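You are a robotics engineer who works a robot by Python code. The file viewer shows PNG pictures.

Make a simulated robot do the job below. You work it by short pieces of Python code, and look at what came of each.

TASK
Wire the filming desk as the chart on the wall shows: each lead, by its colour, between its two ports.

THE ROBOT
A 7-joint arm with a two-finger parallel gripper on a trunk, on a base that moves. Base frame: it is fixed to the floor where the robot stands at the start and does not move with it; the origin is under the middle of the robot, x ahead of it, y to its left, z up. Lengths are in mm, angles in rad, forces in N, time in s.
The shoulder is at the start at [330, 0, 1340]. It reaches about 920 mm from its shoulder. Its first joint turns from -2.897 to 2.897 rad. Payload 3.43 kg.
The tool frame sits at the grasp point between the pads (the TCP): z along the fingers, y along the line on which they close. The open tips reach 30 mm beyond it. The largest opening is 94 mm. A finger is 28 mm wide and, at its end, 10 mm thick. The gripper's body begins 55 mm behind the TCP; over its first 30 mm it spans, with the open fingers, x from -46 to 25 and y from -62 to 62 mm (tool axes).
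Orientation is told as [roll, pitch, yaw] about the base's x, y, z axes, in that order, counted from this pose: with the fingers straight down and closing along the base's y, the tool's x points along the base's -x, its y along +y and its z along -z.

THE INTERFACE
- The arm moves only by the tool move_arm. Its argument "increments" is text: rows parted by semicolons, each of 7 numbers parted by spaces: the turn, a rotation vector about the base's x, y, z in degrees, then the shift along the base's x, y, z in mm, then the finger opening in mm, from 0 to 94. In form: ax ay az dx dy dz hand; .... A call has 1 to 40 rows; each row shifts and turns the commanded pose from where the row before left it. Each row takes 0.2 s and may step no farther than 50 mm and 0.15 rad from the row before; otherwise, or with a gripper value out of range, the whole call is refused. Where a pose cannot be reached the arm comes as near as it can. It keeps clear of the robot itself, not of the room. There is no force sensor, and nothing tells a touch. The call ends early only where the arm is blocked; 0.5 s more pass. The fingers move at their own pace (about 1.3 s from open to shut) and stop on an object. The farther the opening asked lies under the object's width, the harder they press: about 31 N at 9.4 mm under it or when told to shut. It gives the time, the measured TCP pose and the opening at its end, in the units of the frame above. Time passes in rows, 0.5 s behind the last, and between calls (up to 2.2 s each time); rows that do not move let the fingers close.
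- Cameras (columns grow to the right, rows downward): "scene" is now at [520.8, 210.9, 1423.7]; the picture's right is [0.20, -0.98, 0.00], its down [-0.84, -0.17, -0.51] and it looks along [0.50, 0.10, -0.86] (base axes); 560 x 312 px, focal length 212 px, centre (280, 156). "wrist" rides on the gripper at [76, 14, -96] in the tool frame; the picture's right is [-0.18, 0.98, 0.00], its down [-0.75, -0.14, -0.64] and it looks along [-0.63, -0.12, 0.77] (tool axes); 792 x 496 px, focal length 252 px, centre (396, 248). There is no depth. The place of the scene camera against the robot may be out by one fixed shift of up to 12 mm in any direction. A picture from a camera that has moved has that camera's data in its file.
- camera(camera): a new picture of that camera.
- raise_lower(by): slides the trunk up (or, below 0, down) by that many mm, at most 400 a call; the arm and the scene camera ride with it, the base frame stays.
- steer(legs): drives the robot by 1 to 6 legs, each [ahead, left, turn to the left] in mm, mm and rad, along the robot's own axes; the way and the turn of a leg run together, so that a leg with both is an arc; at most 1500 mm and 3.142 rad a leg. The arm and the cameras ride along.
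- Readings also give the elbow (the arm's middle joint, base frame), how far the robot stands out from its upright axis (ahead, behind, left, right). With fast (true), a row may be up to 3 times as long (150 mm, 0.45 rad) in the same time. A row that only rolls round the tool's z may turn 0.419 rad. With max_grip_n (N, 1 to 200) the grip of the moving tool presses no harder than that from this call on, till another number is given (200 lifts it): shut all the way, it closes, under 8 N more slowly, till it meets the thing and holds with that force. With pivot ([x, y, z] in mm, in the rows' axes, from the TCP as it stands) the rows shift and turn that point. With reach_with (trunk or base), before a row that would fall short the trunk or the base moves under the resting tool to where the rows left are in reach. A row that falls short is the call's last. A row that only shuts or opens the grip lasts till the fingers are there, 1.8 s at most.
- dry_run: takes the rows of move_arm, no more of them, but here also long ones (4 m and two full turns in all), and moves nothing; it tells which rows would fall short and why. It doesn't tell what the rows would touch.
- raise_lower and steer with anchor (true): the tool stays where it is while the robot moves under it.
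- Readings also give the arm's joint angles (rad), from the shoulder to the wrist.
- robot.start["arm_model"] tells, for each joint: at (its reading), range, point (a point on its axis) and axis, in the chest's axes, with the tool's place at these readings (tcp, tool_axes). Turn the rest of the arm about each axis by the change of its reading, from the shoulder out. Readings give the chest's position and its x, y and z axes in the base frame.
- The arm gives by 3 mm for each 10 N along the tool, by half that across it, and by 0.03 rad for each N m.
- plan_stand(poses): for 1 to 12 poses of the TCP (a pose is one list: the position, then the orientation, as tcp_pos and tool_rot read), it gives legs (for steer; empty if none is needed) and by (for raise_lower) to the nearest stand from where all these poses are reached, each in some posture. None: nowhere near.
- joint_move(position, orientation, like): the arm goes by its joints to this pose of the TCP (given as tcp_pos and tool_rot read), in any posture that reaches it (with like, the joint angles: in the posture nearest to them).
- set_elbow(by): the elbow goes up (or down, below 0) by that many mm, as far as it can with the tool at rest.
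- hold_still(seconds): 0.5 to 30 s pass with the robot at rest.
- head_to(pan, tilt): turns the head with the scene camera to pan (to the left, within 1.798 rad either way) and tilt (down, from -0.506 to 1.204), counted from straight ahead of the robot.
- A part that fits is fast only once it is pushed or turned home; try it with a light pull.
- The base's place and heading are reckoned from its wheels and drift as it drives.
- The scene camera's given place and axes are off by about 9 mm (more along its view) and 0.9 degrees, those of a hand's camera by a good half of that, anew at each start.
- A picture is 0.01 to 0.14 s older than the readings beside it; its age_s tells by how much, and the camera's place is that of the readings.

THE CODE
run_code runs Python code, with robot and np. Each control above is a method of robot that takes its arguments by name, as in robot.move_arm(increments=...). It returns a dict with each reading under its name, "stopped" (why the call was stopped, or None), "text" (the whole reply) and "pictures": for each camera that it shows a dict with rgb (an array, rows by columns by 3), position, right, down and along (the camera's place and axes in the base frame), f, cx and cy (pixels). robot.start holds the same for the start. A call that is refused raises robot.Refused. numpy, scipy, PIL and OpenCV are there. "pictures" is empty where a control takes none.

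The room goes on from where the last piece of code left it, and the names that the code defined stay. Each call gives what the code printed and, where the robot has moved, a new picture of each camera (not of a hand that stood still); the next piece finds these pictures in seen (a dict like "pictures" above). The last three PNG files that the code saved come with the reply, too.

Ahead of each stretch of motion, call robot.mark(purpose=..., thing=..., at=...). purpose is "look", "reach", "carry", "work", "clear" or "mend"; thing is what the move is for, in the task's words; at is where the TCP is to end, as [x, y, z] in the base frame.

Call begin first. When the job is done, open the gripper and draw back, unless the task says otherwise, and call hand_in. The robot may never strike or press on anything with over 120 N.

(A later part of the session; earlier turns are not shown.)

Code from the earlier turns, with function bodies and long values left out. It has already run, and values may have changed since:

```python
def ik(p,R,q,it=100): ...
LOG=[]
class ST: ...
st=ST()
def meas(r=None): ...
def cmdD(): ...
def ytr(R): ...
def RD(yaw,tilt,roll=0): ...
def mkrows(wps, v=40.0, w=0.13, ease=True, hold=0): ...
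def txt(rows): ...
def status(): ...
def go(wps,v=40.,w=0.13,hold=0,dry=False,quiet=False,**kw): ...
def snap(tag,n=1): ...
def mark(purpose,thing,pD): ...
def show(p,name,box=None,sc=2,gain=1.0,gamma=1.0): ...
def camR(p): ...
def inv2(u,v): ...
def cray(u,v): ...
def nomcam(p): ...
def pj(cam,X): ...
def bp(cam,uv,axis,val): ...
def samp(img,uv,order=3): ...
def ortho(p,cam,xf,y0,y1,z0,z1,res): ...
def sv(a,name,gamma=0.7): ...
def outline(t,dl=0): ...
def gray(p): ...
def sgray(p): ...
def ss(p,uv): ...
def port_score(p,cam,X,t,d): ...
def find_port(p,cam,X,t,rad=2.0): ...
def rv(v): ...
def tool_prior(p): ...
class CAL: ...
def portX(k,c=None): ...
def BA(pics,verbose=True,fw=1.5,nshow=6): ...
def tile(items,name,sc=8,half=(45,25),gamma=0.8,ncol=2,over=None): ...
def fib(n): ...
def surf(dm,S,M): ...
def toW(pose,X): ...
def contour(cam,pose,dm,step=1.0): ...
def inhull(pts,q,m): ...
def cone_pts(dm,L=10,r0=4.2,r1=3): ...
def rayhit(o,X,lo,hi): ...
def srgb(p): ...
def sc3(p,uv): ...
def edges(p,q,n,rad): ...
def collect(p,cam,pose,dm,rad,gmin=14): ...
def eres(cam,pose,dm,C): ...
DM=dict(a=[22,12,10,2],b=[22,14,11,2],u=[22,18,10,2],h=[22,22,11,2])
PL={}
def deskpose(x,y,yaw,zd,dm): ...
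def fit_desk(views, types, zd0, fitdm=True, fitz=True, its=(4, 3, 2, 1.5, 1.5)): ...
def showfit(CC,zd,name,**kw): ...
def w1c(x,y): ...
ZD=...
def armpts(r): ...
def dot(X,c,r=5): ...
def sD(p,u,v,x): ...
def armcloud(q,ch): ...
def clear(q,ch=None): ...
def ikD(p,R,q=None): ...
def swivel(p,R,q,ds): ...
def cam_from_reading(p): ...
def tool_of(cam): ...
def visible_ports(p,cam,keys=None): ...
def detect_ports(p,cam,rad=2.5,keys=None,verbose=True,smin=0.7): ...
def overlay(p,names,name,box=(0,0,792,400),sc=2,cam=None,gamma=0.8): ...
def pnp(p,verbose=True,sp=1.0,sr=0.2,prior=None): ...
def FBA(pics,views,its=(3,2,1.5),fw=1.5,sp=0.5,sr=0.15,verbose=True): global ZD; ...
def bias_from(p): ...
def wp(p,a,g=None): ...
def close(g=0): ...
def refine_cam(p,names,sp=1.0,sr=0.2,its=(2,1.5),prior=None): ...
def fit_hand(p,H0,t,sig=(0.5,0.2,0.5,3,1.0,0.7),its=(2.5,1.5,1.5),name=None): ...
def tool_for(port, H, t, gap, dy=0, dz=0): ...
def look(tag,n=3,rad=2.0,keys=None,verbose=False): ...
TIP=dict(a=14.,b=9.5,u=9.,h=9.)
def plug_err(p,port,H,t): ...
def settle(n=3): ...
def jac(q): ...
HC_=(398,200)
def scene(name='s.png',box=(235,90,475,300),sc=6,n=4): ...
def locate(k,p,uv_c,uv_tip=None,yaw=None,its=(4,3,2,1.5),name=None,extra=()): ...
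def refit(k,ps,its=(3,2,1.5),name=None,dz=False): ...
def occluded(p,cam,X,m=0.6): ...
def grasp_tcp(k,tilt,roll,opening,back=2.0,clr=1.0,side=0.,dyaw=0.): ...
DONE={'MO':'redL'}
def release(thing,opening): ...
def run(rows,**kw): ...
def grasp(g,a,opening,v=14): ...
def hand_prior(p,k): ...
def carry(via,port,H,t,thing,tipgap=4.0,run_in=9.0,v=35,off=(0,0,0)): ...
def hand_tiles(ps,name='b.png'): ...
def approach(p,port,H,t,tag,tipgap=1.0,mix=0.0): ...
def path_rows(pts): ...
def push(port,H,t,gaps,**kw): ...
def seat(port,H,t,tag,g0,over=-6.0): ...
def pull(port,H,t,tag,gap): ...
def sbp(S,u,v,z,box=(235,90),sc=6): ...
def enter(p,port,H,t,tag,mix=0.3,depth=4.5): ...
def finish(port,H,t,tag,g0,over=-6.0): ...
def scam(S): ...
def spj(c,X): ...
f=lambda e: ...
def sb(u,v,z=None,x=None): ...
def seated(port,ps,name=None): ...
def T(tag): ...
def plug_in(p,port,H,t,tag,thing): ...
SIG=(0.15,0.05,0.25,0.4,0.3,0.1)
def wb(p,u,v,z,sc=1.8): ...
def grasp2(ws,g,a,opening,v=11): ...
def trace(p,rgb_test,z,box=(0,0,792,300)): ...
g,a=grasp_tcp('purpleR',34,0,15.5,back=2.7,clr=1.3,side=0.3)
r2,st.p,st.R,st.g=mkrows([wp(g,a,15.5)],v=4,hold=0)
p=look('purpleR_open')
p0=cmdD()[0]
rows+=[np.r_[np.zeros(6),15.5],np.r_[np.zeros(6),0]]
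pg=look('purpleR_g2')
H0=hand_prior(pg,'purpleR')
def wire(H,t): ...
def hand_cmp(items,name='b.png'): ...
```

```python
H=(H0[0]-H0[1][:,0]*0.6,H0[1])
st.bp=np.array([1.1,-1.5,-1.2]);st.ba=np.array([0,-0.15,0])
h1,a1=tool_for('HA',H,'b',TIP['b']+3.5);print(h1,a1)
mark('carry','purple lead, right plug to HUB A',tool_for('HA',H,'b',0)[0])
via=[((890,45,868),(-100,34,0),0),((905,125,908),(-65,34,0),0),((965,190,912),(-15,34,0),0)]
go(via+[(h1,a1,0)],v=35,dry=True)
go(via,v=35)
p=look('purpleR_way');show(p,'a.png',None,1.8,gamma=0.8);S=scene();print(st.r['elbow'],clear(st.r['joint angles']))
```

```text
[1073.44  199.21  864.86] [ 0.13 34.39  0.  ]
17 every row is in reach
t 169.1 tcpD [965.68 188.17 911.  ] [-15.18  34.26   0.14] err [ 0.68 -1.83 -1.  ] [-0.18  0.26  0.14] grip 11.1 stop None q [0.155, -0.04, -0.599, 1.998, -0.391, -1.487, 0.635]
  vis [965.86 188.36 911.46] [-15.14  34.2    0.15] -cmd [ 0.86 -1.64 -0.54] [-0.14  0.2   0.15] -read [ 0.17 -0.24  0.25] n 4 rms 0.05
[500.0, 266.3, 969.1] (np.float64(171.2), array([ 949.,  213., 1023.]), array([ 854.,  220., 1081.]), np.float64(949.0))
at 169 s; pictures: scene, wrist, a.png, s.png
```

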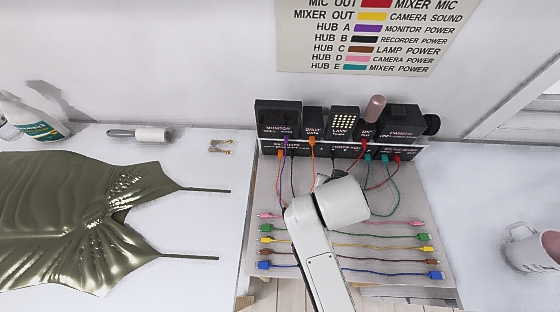

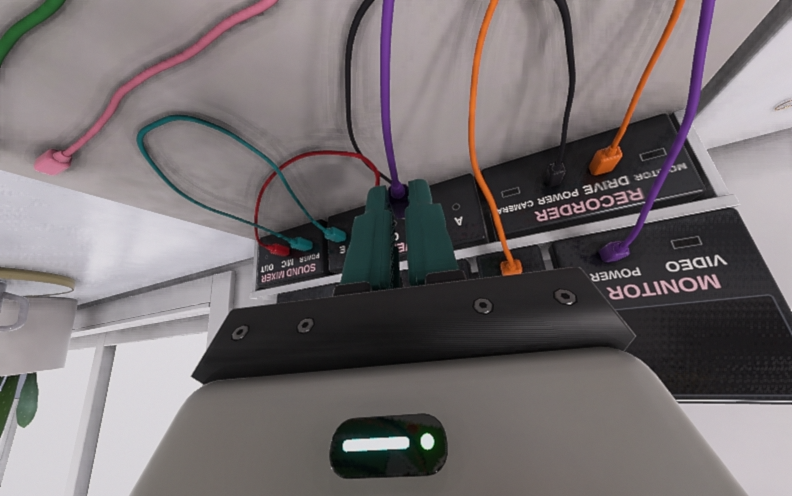

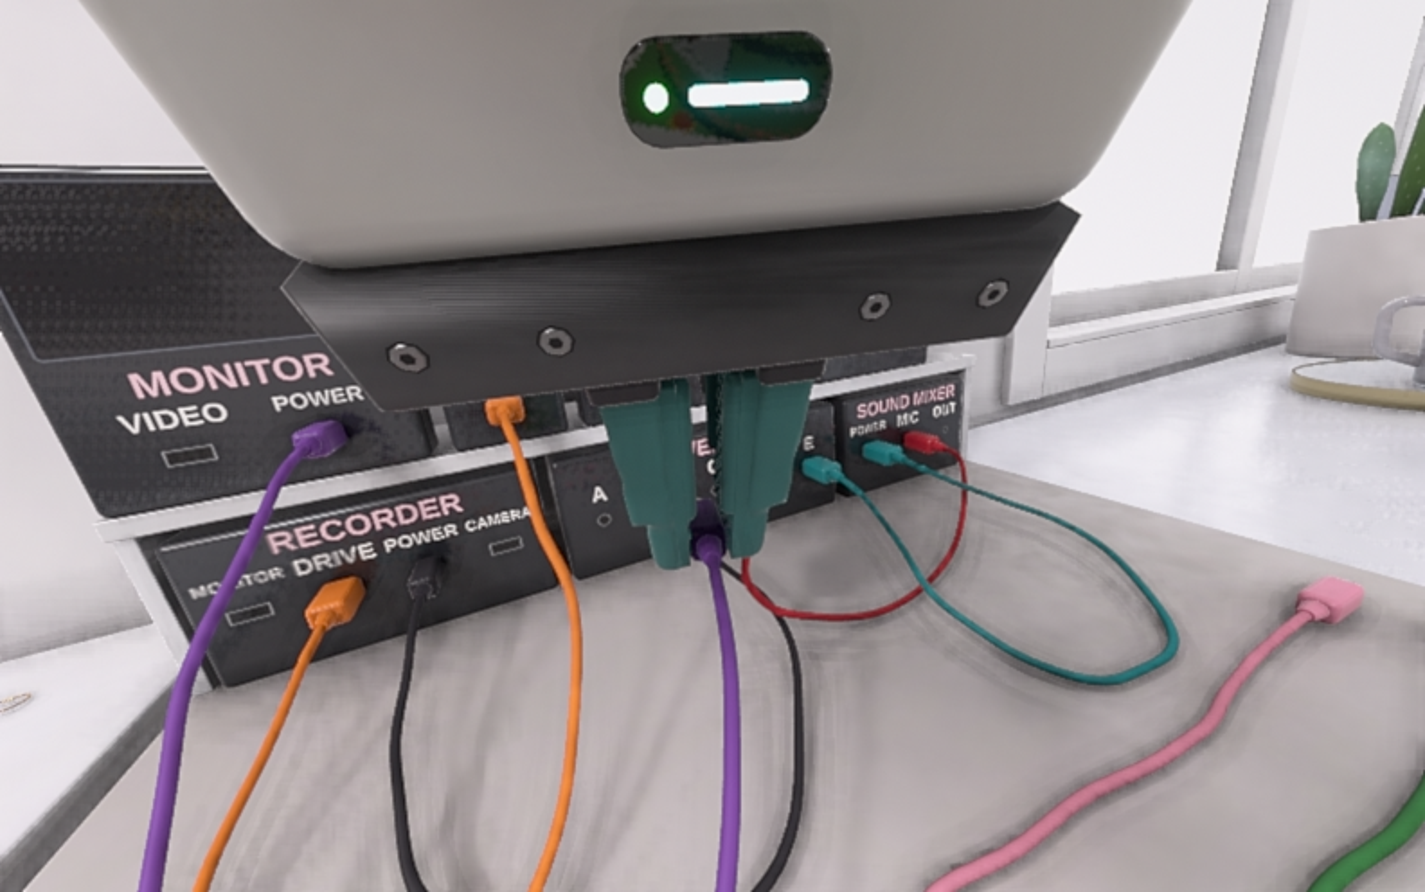

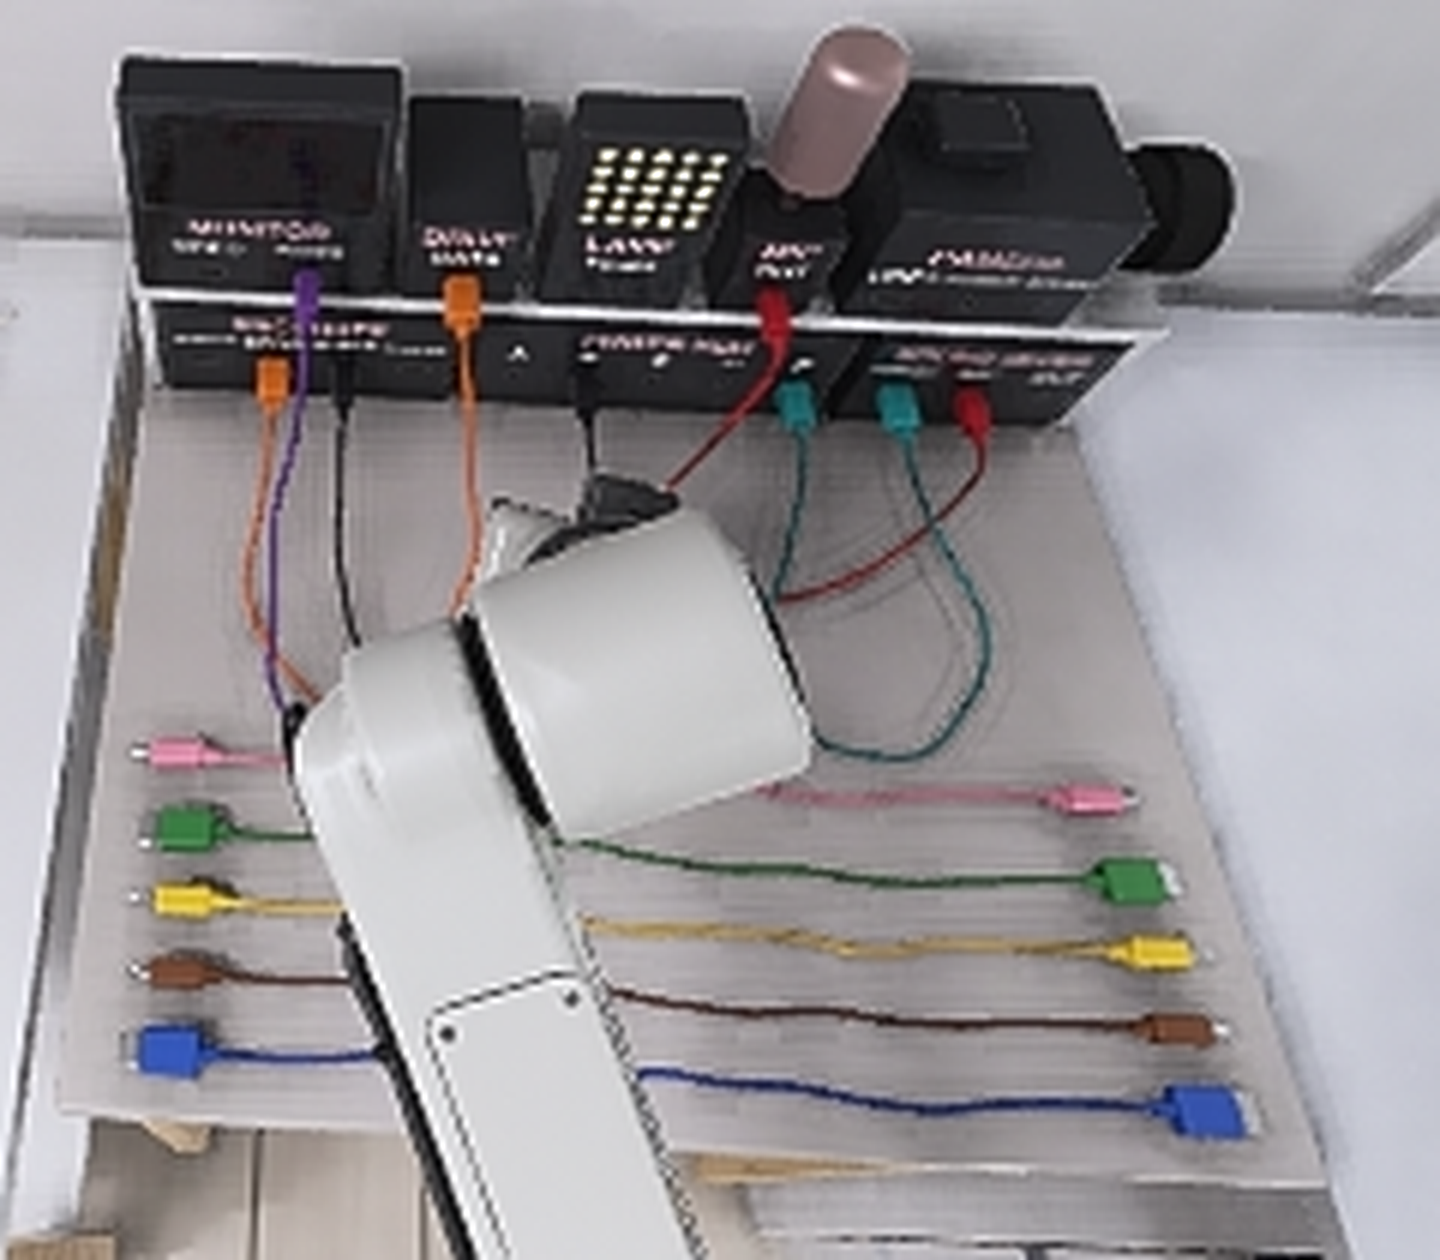

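```python
st.bp=np.array([1.1,-1.7,-1.3])
carry([((1020,199,884),(-2,34.3,0),0)],'HA',H,'b','purple lead, right plug to HUB A',tipgap=3.5,run_in=7,v=30)
p=look('HA_pre');plug_err(p,'HA',H,'b');hand_cmp([(pg,H,'b'),(p,H,'b')]);show(p,'a.png',None,1.8,gamma=0.8)
print(st.r['elbow'],clear(st.r['joint angles']))
```

```text
rows 9
t 171.3 tcpD [1074.96  199.18  866.  ] [-0.11 34.32 -0.19] err [ 2.62 -1.73 -0.16] [-0.24 -0.22 -0.19] grip 11.1 stop None q [0.154, 0.195, -0.564, 1.632, -0.141, -1.25, 0.433]
  vis [1074.24  199.58  865.36] [-0.05 34.23 -0.2 ] -cmd [ 1.9  -1.33 -0.8 ] [-0.18 -0.31 -0.2 ] -read [ 0.08  0.35 -0.7 ] n 6 rms 0.07
  HA: tip [-2.78  0.14  0.39] gap 12.28 yaw -0.18 pitch -0.16 roll -0.20
[588.3, 272.8, 982.1] (np.float64(65.7), array([1054.,  202.,  979.]), array([ 958.,  202., 1035.]), np.float64(925.0))
at 171 s; pictures: scene, wrist, b.png, a.png
```

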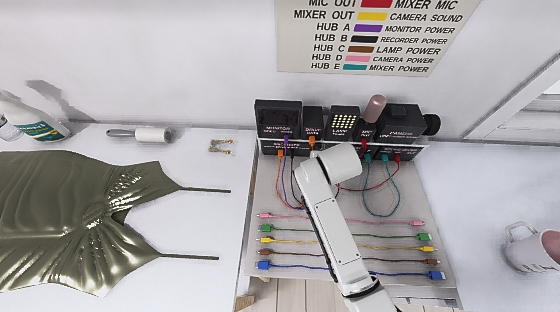

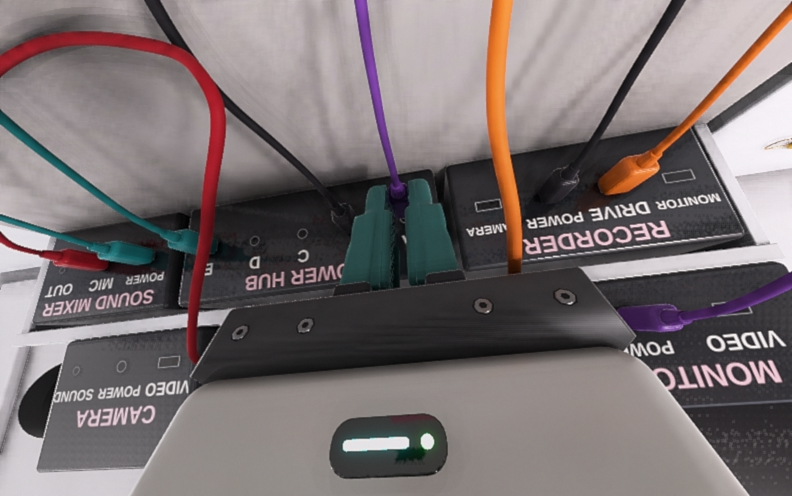

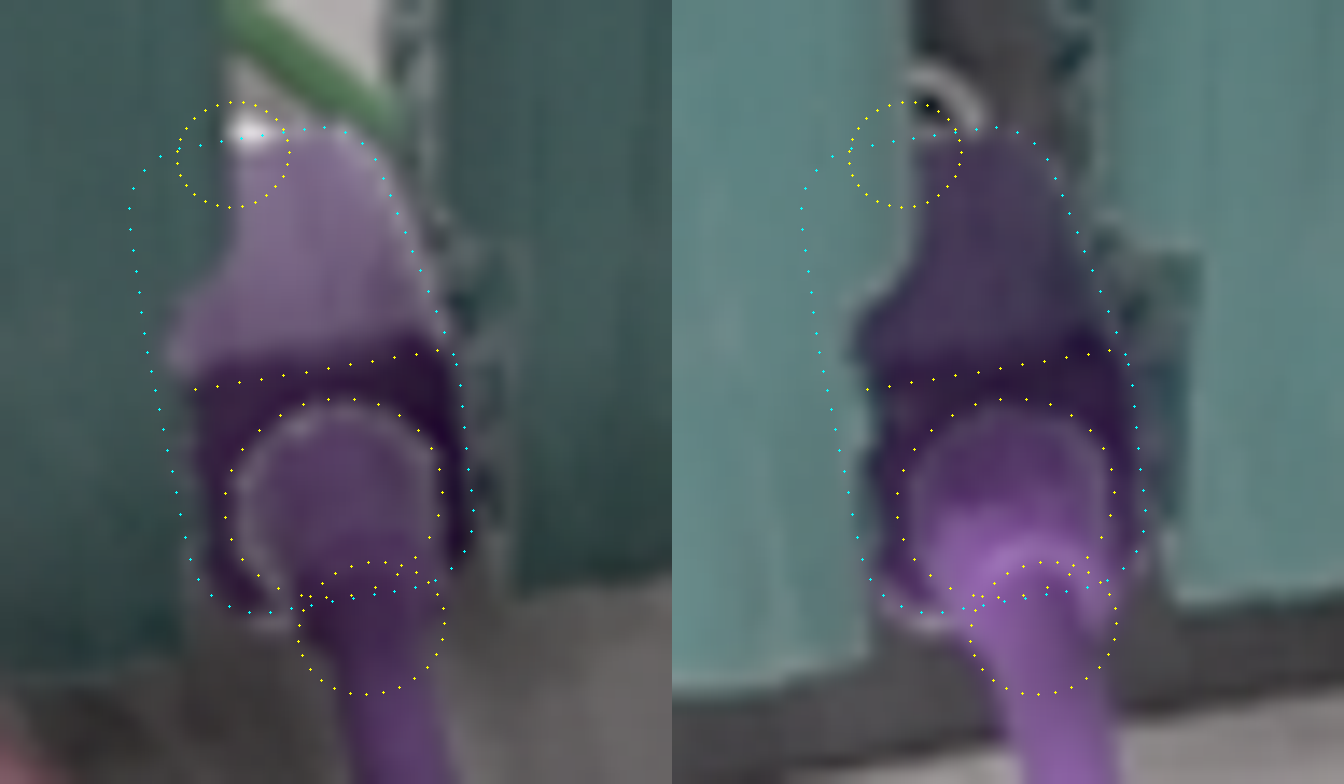

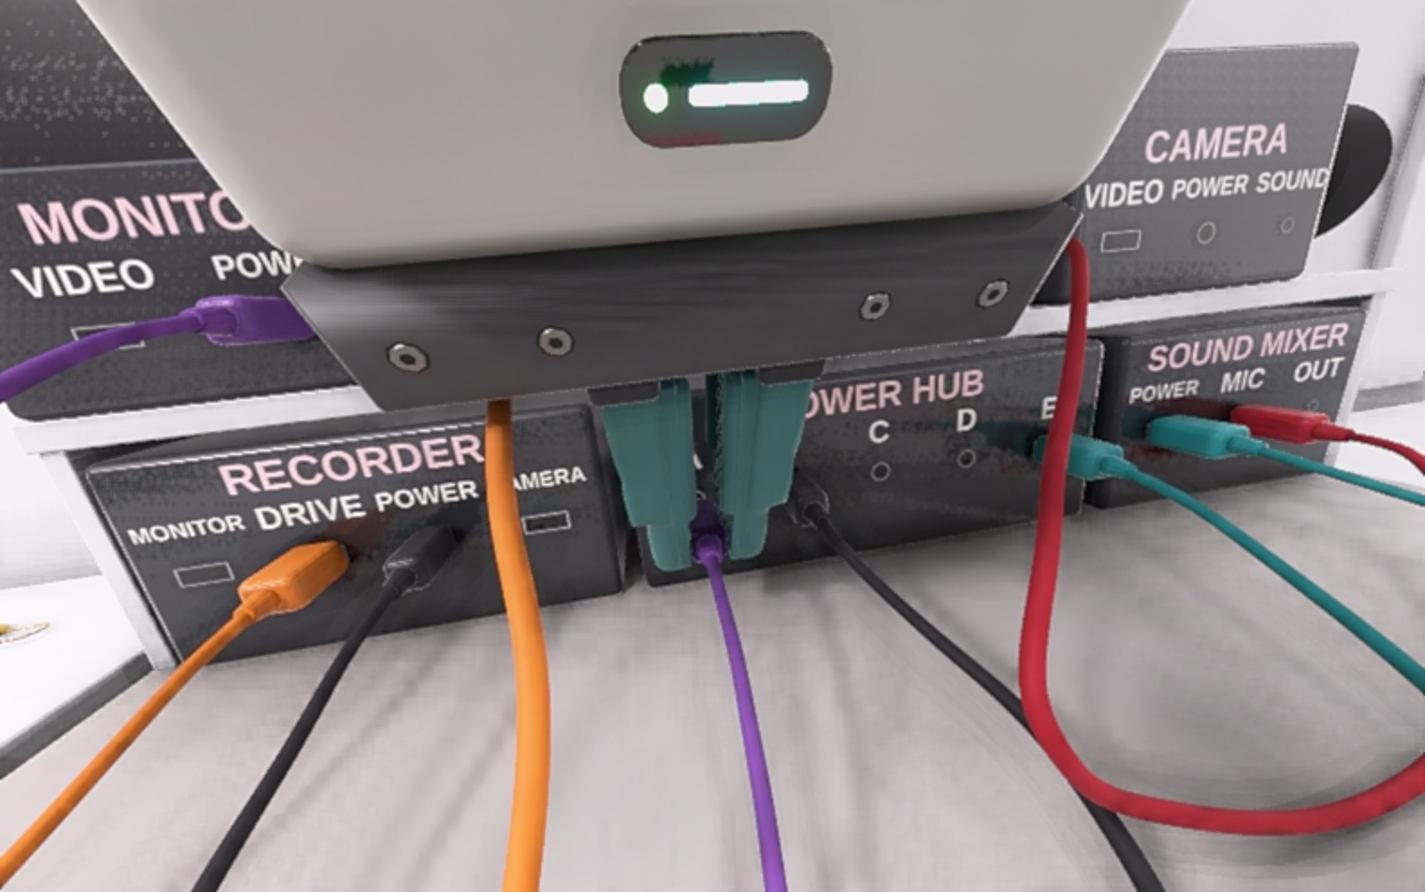

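```python
plug_in(p,'HA',H,'b','HA','purple lead, right plug into HUB A')
show(LOG[-1],'a.png',None,1.8,gamma=0.8)
```

```text
HA: tip [-2.78  0.14  0.39] gap 12.28 yaw -0.18 pitch -0.16 roll -0.20
  HA: tip [-2.78  0.14  0.39] gap 12.28 yaw -0.18 pitch -0.16 roll -0.20
t 172.7 tcpD [1080.02  199.72  863.  ] [ 0.11 34.61  0.38] err [ 0.25 -0.94 -2.8 ] [-0.15 -0.04  0.24] grip 11.1 stop None q [0.155, 0.208, -0.56, 1.614, -0.127, -1.232, 0.431]
  vis [1080.38  199.13  864.64] [ 0.14 34.6   0.35] -cmd [ 0.6  -1.54 -1.16] [-0.12 -0.05  0.21] -read [0.49 0.03 1.39] n 7 rms 0.05
  HA: tip [ 3.54  0.07 -0.06] gap 5.96 yaw 0.00 pitch 0.21 roll 0.35
t 173.9 tcpD [1087.51  200.52  865.6 ] [-0.01 34.26  0.38] err [-3.27 -0.17 -0.2 ] [-0.26 -0.39  0.24] grip 11.1 stop None q [0.148, 0.232, -0.559, 1.587, -0.115, -1.234, 0.438]
  vis [1087.75  199.24  864.87] [ 0.03 34.25  0.32] -cmd [-3.02 -1.45 -0.93] [-0.23 -0.4   0.18] -read [-0.04 -0.4  -0.2 ] n 7 rms 0.04
  HA: tip [10.75  0.07 -0.09] gap -1.25 yaw -0.10 pitch -0.14 roll 0.32
t 174.6 tcpD [1087.19  200.49  865.2 ] [ 0.02 35.01  0.33] err [ 2.87 -0.19 -0.6 ] [-0.23  0.36  0.19] grip 11.1 stop None q [0.15, 0.222, -0.559, 1.593, -0.126, -1.22, 0.44]
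  vis [1087.4   199.23  864.47] [-0.   34.93  0.36] -cmd [ 3.07 -1.44 -1.33] [-0.26  0.28  0.22] -read [ 0.29 -1.21 -0.49] n 7 rms 0.06
  HA: tip [10.72  0.06  0.01] gap -1.22 yaw -0.14 pitch 0.54 roll 0.36
at 175 s; pictures: scene, wrist, b.png, a.png
```

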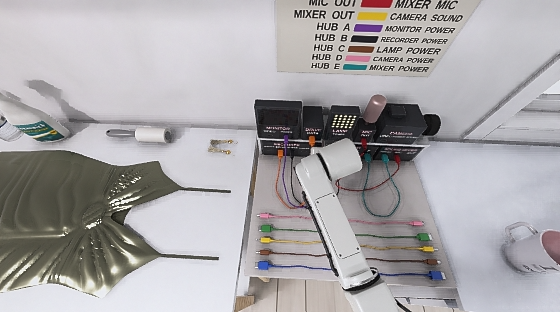

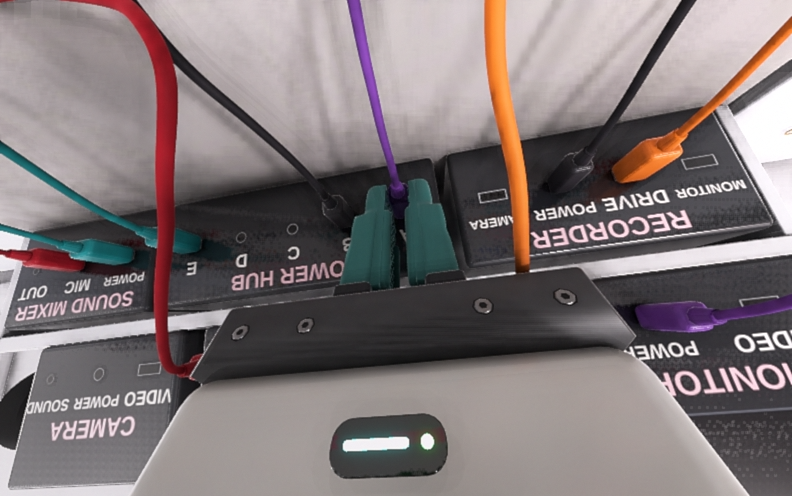

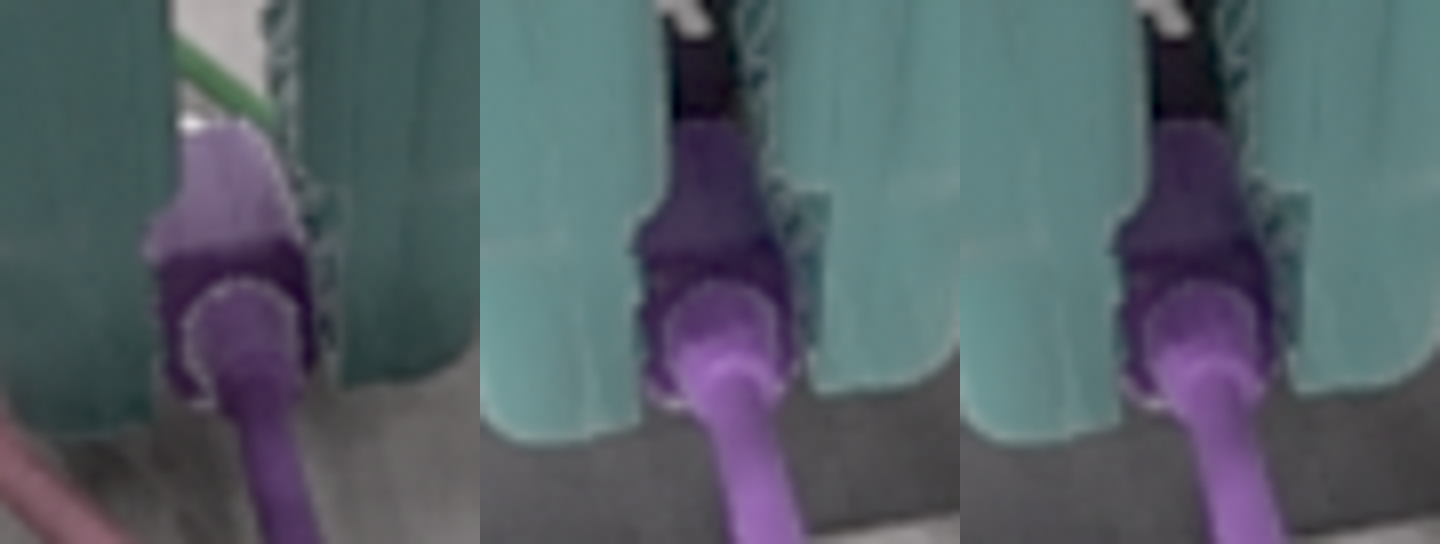

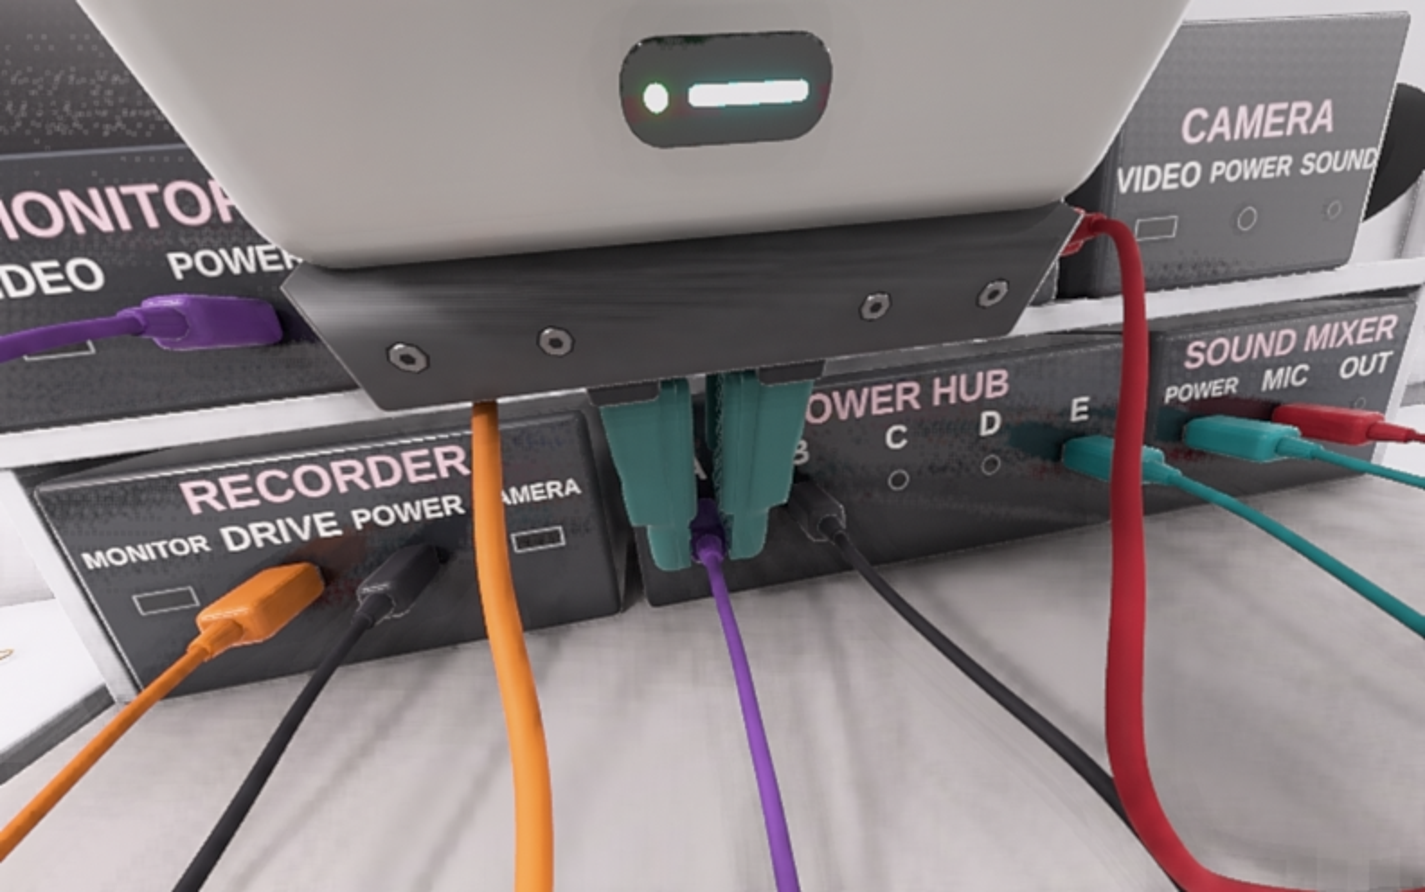

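```python
DONE['HA']=dict(H=H)
seated('MP',[T('HA_pull'),T('HA_in')]);seated('DD',[T('MP_pre'),T('MP_in')]);seated('RD',[T('HA_pre'),T('HA_pull')])
from scipy.ndimage import distance_transform_edt as edt, map_coordinates as mc
TEST=dict(red=lambda r,g,b:(r>g*2.0)&(r>b*1.6)&(g<b*1.15+4)&(r>60),
 orange=lambda r,g,b:(r>b*2.0)&(g>b*1.25)&(r>g*1.35)&(r>110),
 purple=lambda r,g,b:(b>g*1.5)&(r>g*1.15)&(b>r*1.1)&(b>50),
 teal=lambda r,g,b:(g>r*1.7)&(b>r*1.7)&(g>50),
 pink=lambda r,g,b:(r>g*1.3)&(b>g*1.05)&(r>b*1.1)&(g>r*0.48)&(r>70))
def carve(col,ps,lo,hi,step=2.0,tol=1.2):
    G=np.stack(np.meshgrid(*[np.arange(l,h,step) for l,h in zip(lo,hi)],indexing='ij'),-1).reshape(-1,3)
    ok=np.ones(len(G),bool)
    for q in ps:
        a=q['f32'];D=edt(~TEST[col](a[...,0],a[...,1],a[...,2]));uv=pj(q['cam'],G[ok])
        ok[ok]=mc(D,[uv[:,1],uv[:,0]],order=1,mode='constant',cval=99)<tol
    return G[ok]
P=carve('red',[T('MP_pre'),T('HA_pull')],(1000,60,800),(1100,180,930),1.5,0.3)
for z in range(820,925,8):
    m=abs(P[:,2]-z)<2
    if m.any(): print(z,np.median(P[m],0).round(),P[m].std(0).round(1))
```

```text
MP seated dx,dy,dz,roll,pitch,yaw [-2.06 -1.63 -0.39 -3.53 -0.08 -0.43] [(123, 0.22), (89, 0.2)]
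DD seated dx,dy,dz,roll,pitch,yaw [-0.89  1.03  0.82 -1.15 -0.41  1.56] [(94, 0.17), (96, 0.19)]
RD seated dx,dy,dz,roll,pitch,yaw [-2.47 -2.31  1.2   2.66 -1.31 -1.66] [(134, 0.25), (155, 0.23)]
836 [1003.  154.  836.] [1.1 1.8 1.2]
844 [1004.  158.  844.] [2.7 3.5 0.8]
852 [1008.  156.  852.] [3.7 5.3 0.7]
860 [1014.  150.  860.] [4.8 6.7 1.2]
868 [1022.  141.  868.] [4.5 6.1 0.7]
876 [1032.  132.  875.] [4.9 7.  0.7]
884 [1040.  122.  884.] [5.3 7.6 1.2]
892 [1048.  114.  892.] [4.9 6.8 0.7]
900 [1057.  105.  900.] [5.7 7.5 0.7]
908 [1070.   93.  908.] [19.  23.6  1.2]
916 [1084.   87.  916.] [8.9 8.2 0.7]
at 175 s; pictures: none, as the robot has not moved
```

```python
S=scene();c=sb(1093,798,z=ZD+6);print(c)
PL['pinkR']=np.array([909.3,-71.5,-89.])
st.bp=np.array([1.0,-1.8,-0.3]);st.ba=np.array([0,-0.15,0])
g,a=grasp_tcp('pinkR',38,0,22,back=2.5,clr=1.3);print(g,a)
p0=cmdD()[0]
W=[(p0+[-22,0,32],(0,34.5,0),20),((1015,185,950),(-12,35,0),22),((945,60,935),(-65,37,0),22),wp(g+[0,6,26],a,22)]
go(W,v=45,dry=True)
release('purple lead, right plug',20)
mark('reach','pink lead, right plug',g)
go(W,v=42,hold=1)
p=look('pinkR_pre');refit('pinkR',[p],its=(4,3,2,1.5),name='b.png');refit('greenR',[p]);show(p,'a.png',None,1.8,gamma=0.8);S=scene()
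print(st.r['elbow'],clear(st.r['joint angles']))
```

```text
[908.92 -71.42 805.55]
[908.97 -52.5  833.11] [-89.  38.   0.]
15 every row is in reach
t 175.7 tcpD [1085.16  200.15  864.1 ] [ 0.04 34.43 -0.14] err [ 0.84 -0.53 -1.7 ] [-0.22 -0.22 -0.28] grip 19.7 stop None q [0.148, 0.222, -0.56, 1.597, -0.131, -1.236, 0.438]
t 179.2 tcpD [908.06 -49.45 857.8 ] [-89.09  38.22   0.05] err [ 0.09 -4.75 -1.61] [-0.09  0.07  0.05] grip 22.0 stop None q [0.283, 0.033, -0.304, 1.682, -0.661, -1.684, 1.485]
  vis [906.81 -49.85 858.87] [-89.12  38.19   0.06] -cmd [-1.16 -5.15 -0.54] [-0.12  0.04  0.06] -read [-0.1  -0.27  0.4 ] n 1 rms 0.00
   pinkR [908.39 -70.38 -89.54  -0.  ] [(72, 0.36)]
   greenR [872.75 -77.45 -87.94  -0.  ] [(77, 0.32)]
[531.3, 252.0, 970.9] (np.float64(166.9), array([953., 159., 962.]), array([ 904.,   76., 1020.]), np.float64(902.0))
at 179 s; pictures: scene, wrist, b.png, a.png, s.png
```

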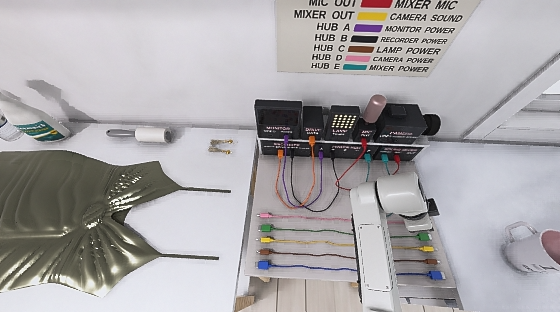

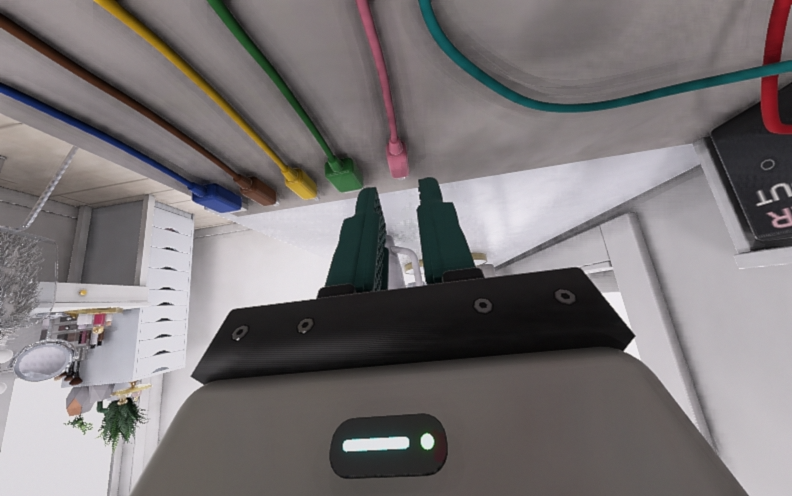

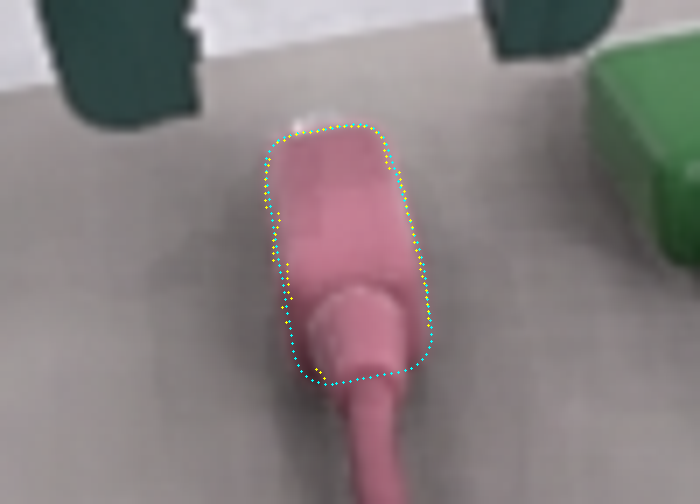

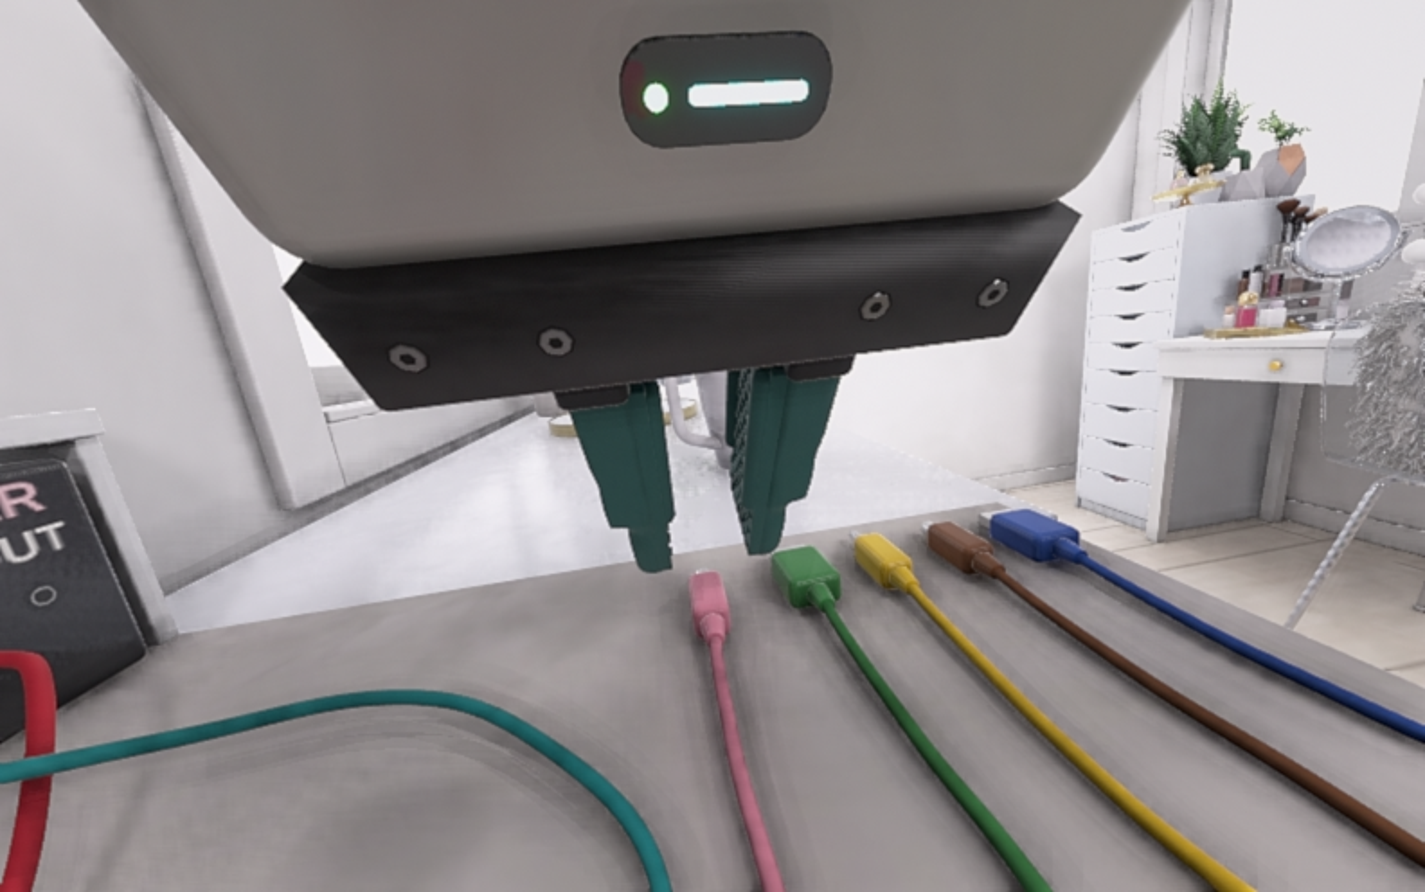

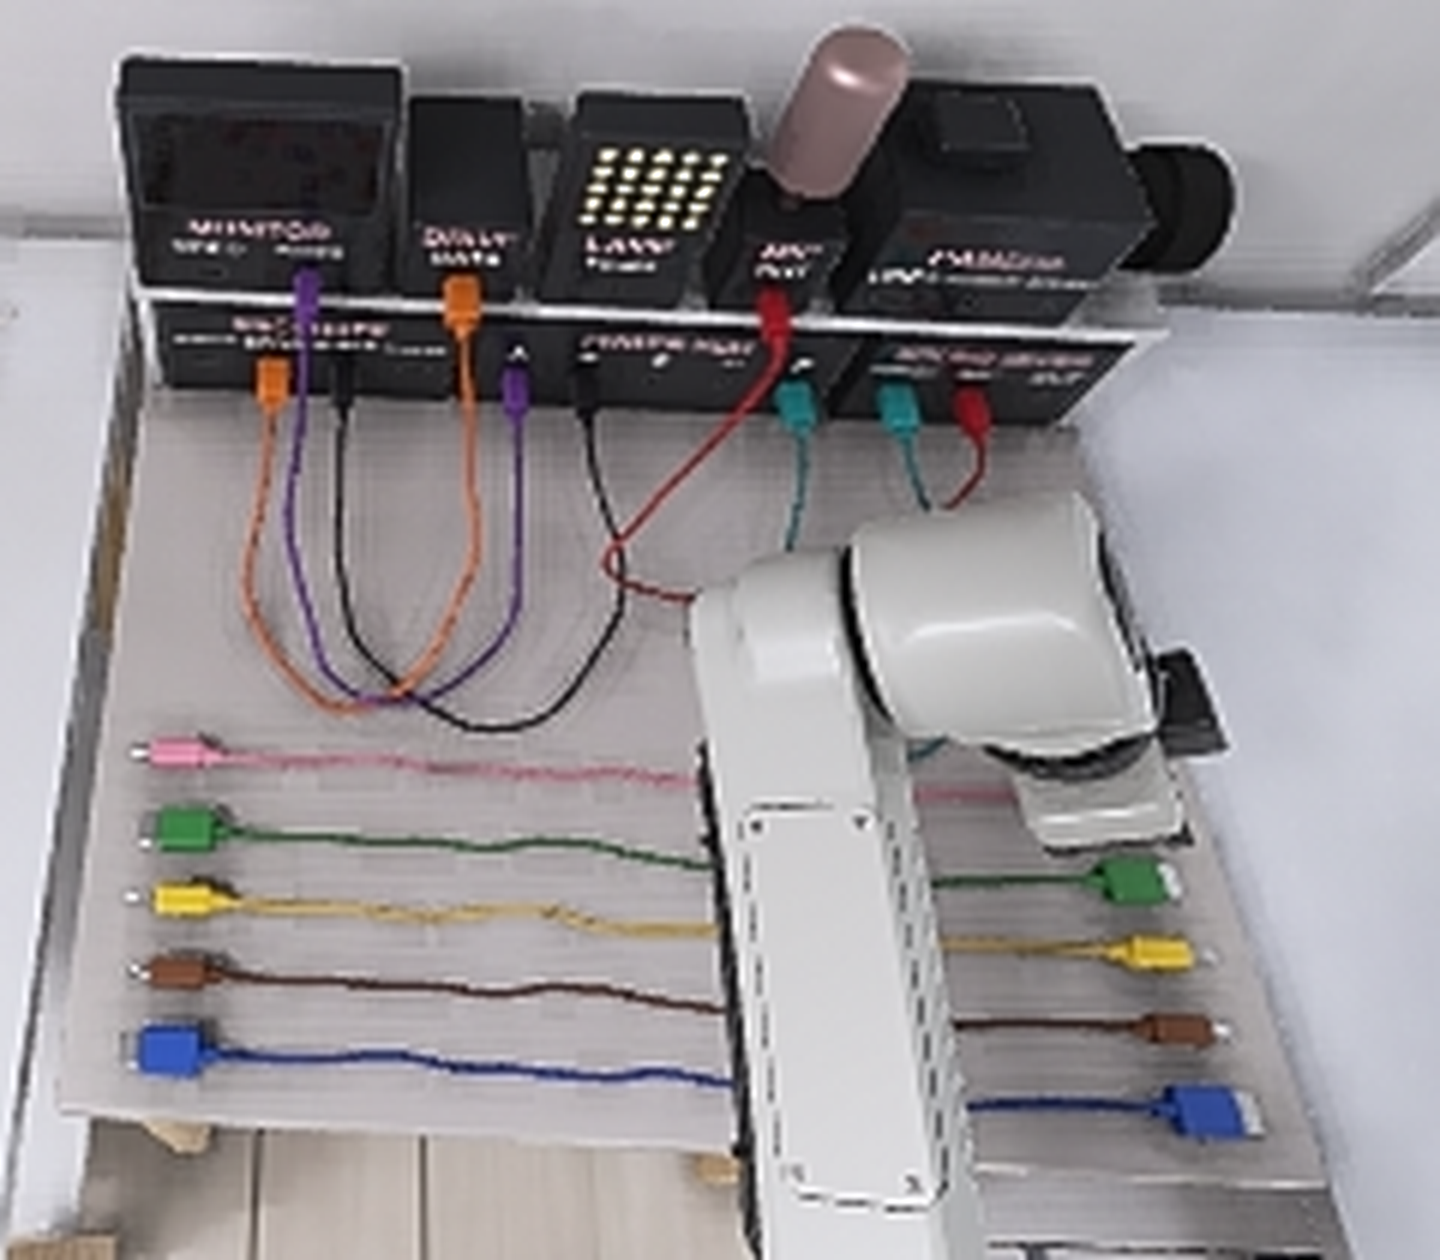

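```python
st.bp=np.array([0.5,-1.7,-0.5]);st.ba=np.array([0,0,0.])
g,a=grasp_tcp('pinkR',38,0,21,back=2.7,clr=1.2);print(g,a)
mark('reach','pink lead, right plug',g)
grasp(g,a,21)
pg=look('pinkR_g');H0=hand_prior(pg,'pinkR');H=fit_hand(pg,H0,'b',sig=SIG)
hand_cmp([(pg,H0,'b'),(pg,H,'b')]);print(st.r['elbow'],clear(st.r['joint angles']))
```

```text
[908.24 -51.18 833.01] [-89.54  38.     0.  ]
t 180.8 tcpD [908.89 -52.42 834.3 ] [-89.59  37.82  -0.23] err [ 1.15 -2.94  0.79] [-0.05 -0.18 -0.23] grip 11.0 stop None q [0.284, 0.035, -0.297, 1.609, -0.649, -1.632, 1.525]
  vis [908.39 -53.11 834.31] [-89.67  37.77  -0.25] -cmd [ 0.65 -3.64  0.8 ] [-0.13 -0.23 -0.25] -read [0. 0. 0.] n 0 rms nan
  off-centre before closing 0.02 yaw diff -0.1
  finger front corner behind body front 0.8, low corner [-9.96  0.   -3.55]
in hand: d [-0.   -0.1   0.44  0.12  0.01 -0.01] sd [0.15 0.09 0.12 0.41 0.29 0.1 ] n 23 rms 0.6
[538.5, 250.9, 968.9] (np.float64(164.9), array([955.,  12., 917.]), array([907.,  72., 997.]), np.float64(888.0))
at 181 s; pictures: scene, wrist, b.png
```

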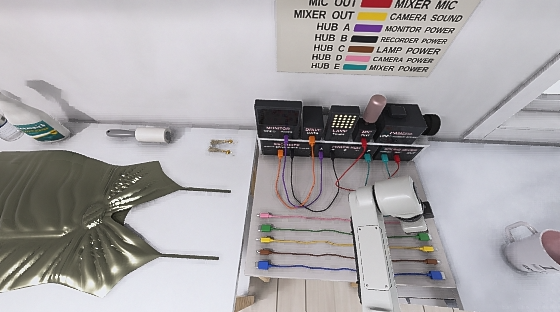

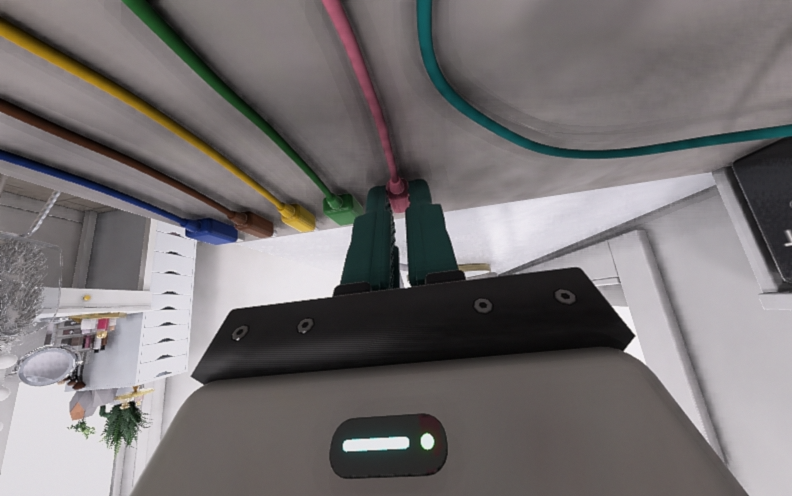

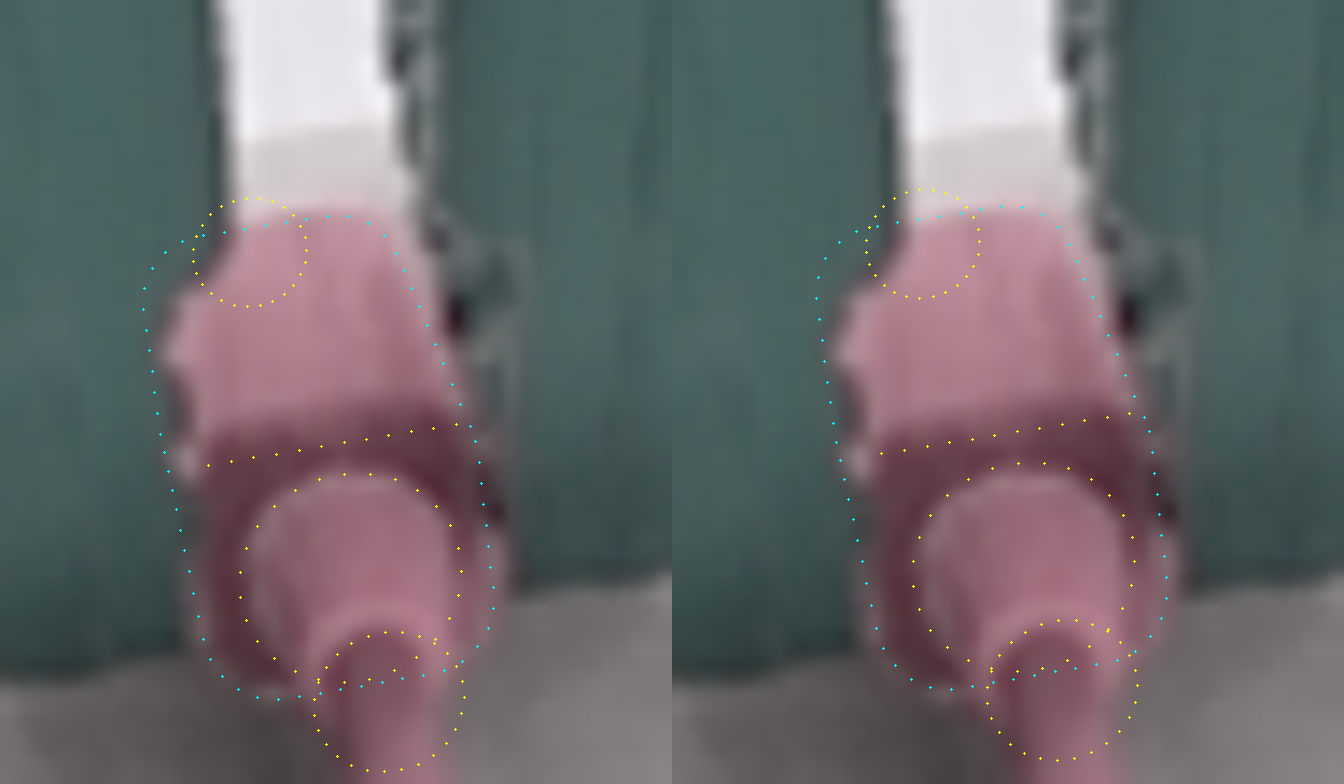

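```python
st.bp=np.array([1.2,-1.5,-1.1]);st.ba=np.array([0,-0.15,0])
via=[((913,-48,862),(-87,38,0),0),((955,-10,903),(-55,38,0),0),((1005,50,903),(-15,38,0),0),((1042,77,879),(-2,38,0),0)]
h1,a1=tool_for('HD',H,'b',TIP['b']+3.5);print(h1,a1)
go(via+[(h1,a1,0)],v=35,dry=True)
carry(via,'HD',H,'b','pink lead, right plug to HUB D',tipgap=3.5,run_in=7,v=30,off=(0,-1.5,0))
p=look('HD_pre');plug_err(p,'HD',H,'b');hand_cmp([(pg,H,'b'),(p,H,'b')]);show(p,'a.png',None,1.8,gamma=0.8);S=scene()
print(st.r['elbow'],clear(st.r['joint angles']))
```

```text
[1075.55   85.27  865.75] [ 0.15 37.78  0.  ]
15 every row is in reach
rows 19
t 184.7 tcpD [1075.41   86.54  865.9 ] [-0.05 37.64 -0.09] err [ 1.06 -0.23 -0.95] [-0.19 -0.29 -0.09] grip 11.0 stop None q [0.321, 0.145, -0.438, 1.691, -0.021, -1.168, 0.131]
  vis [1075.05   85.68  865.92] [-0.07 37.73 -0.11] -cmd [ 0.7  -1.08 -0.93] [-0.21 -0.2  -0.11] -read [-0.29 -0.11 -0.35] n 3 rms 0.01
  HD: tip [-4.02  0.21  0.14] gap 13.52 yaw -0.21 pitch -0.05 roll 0.01
[575.1, 251.6, 976.9] (np.float64(72.3), array([1048.,   86.,  979.]), array([ 949.,   86., 1029.]), np.float64(920.0))
at 185 s; pictures: scene, wrist, b.png, a.png, s.png
```

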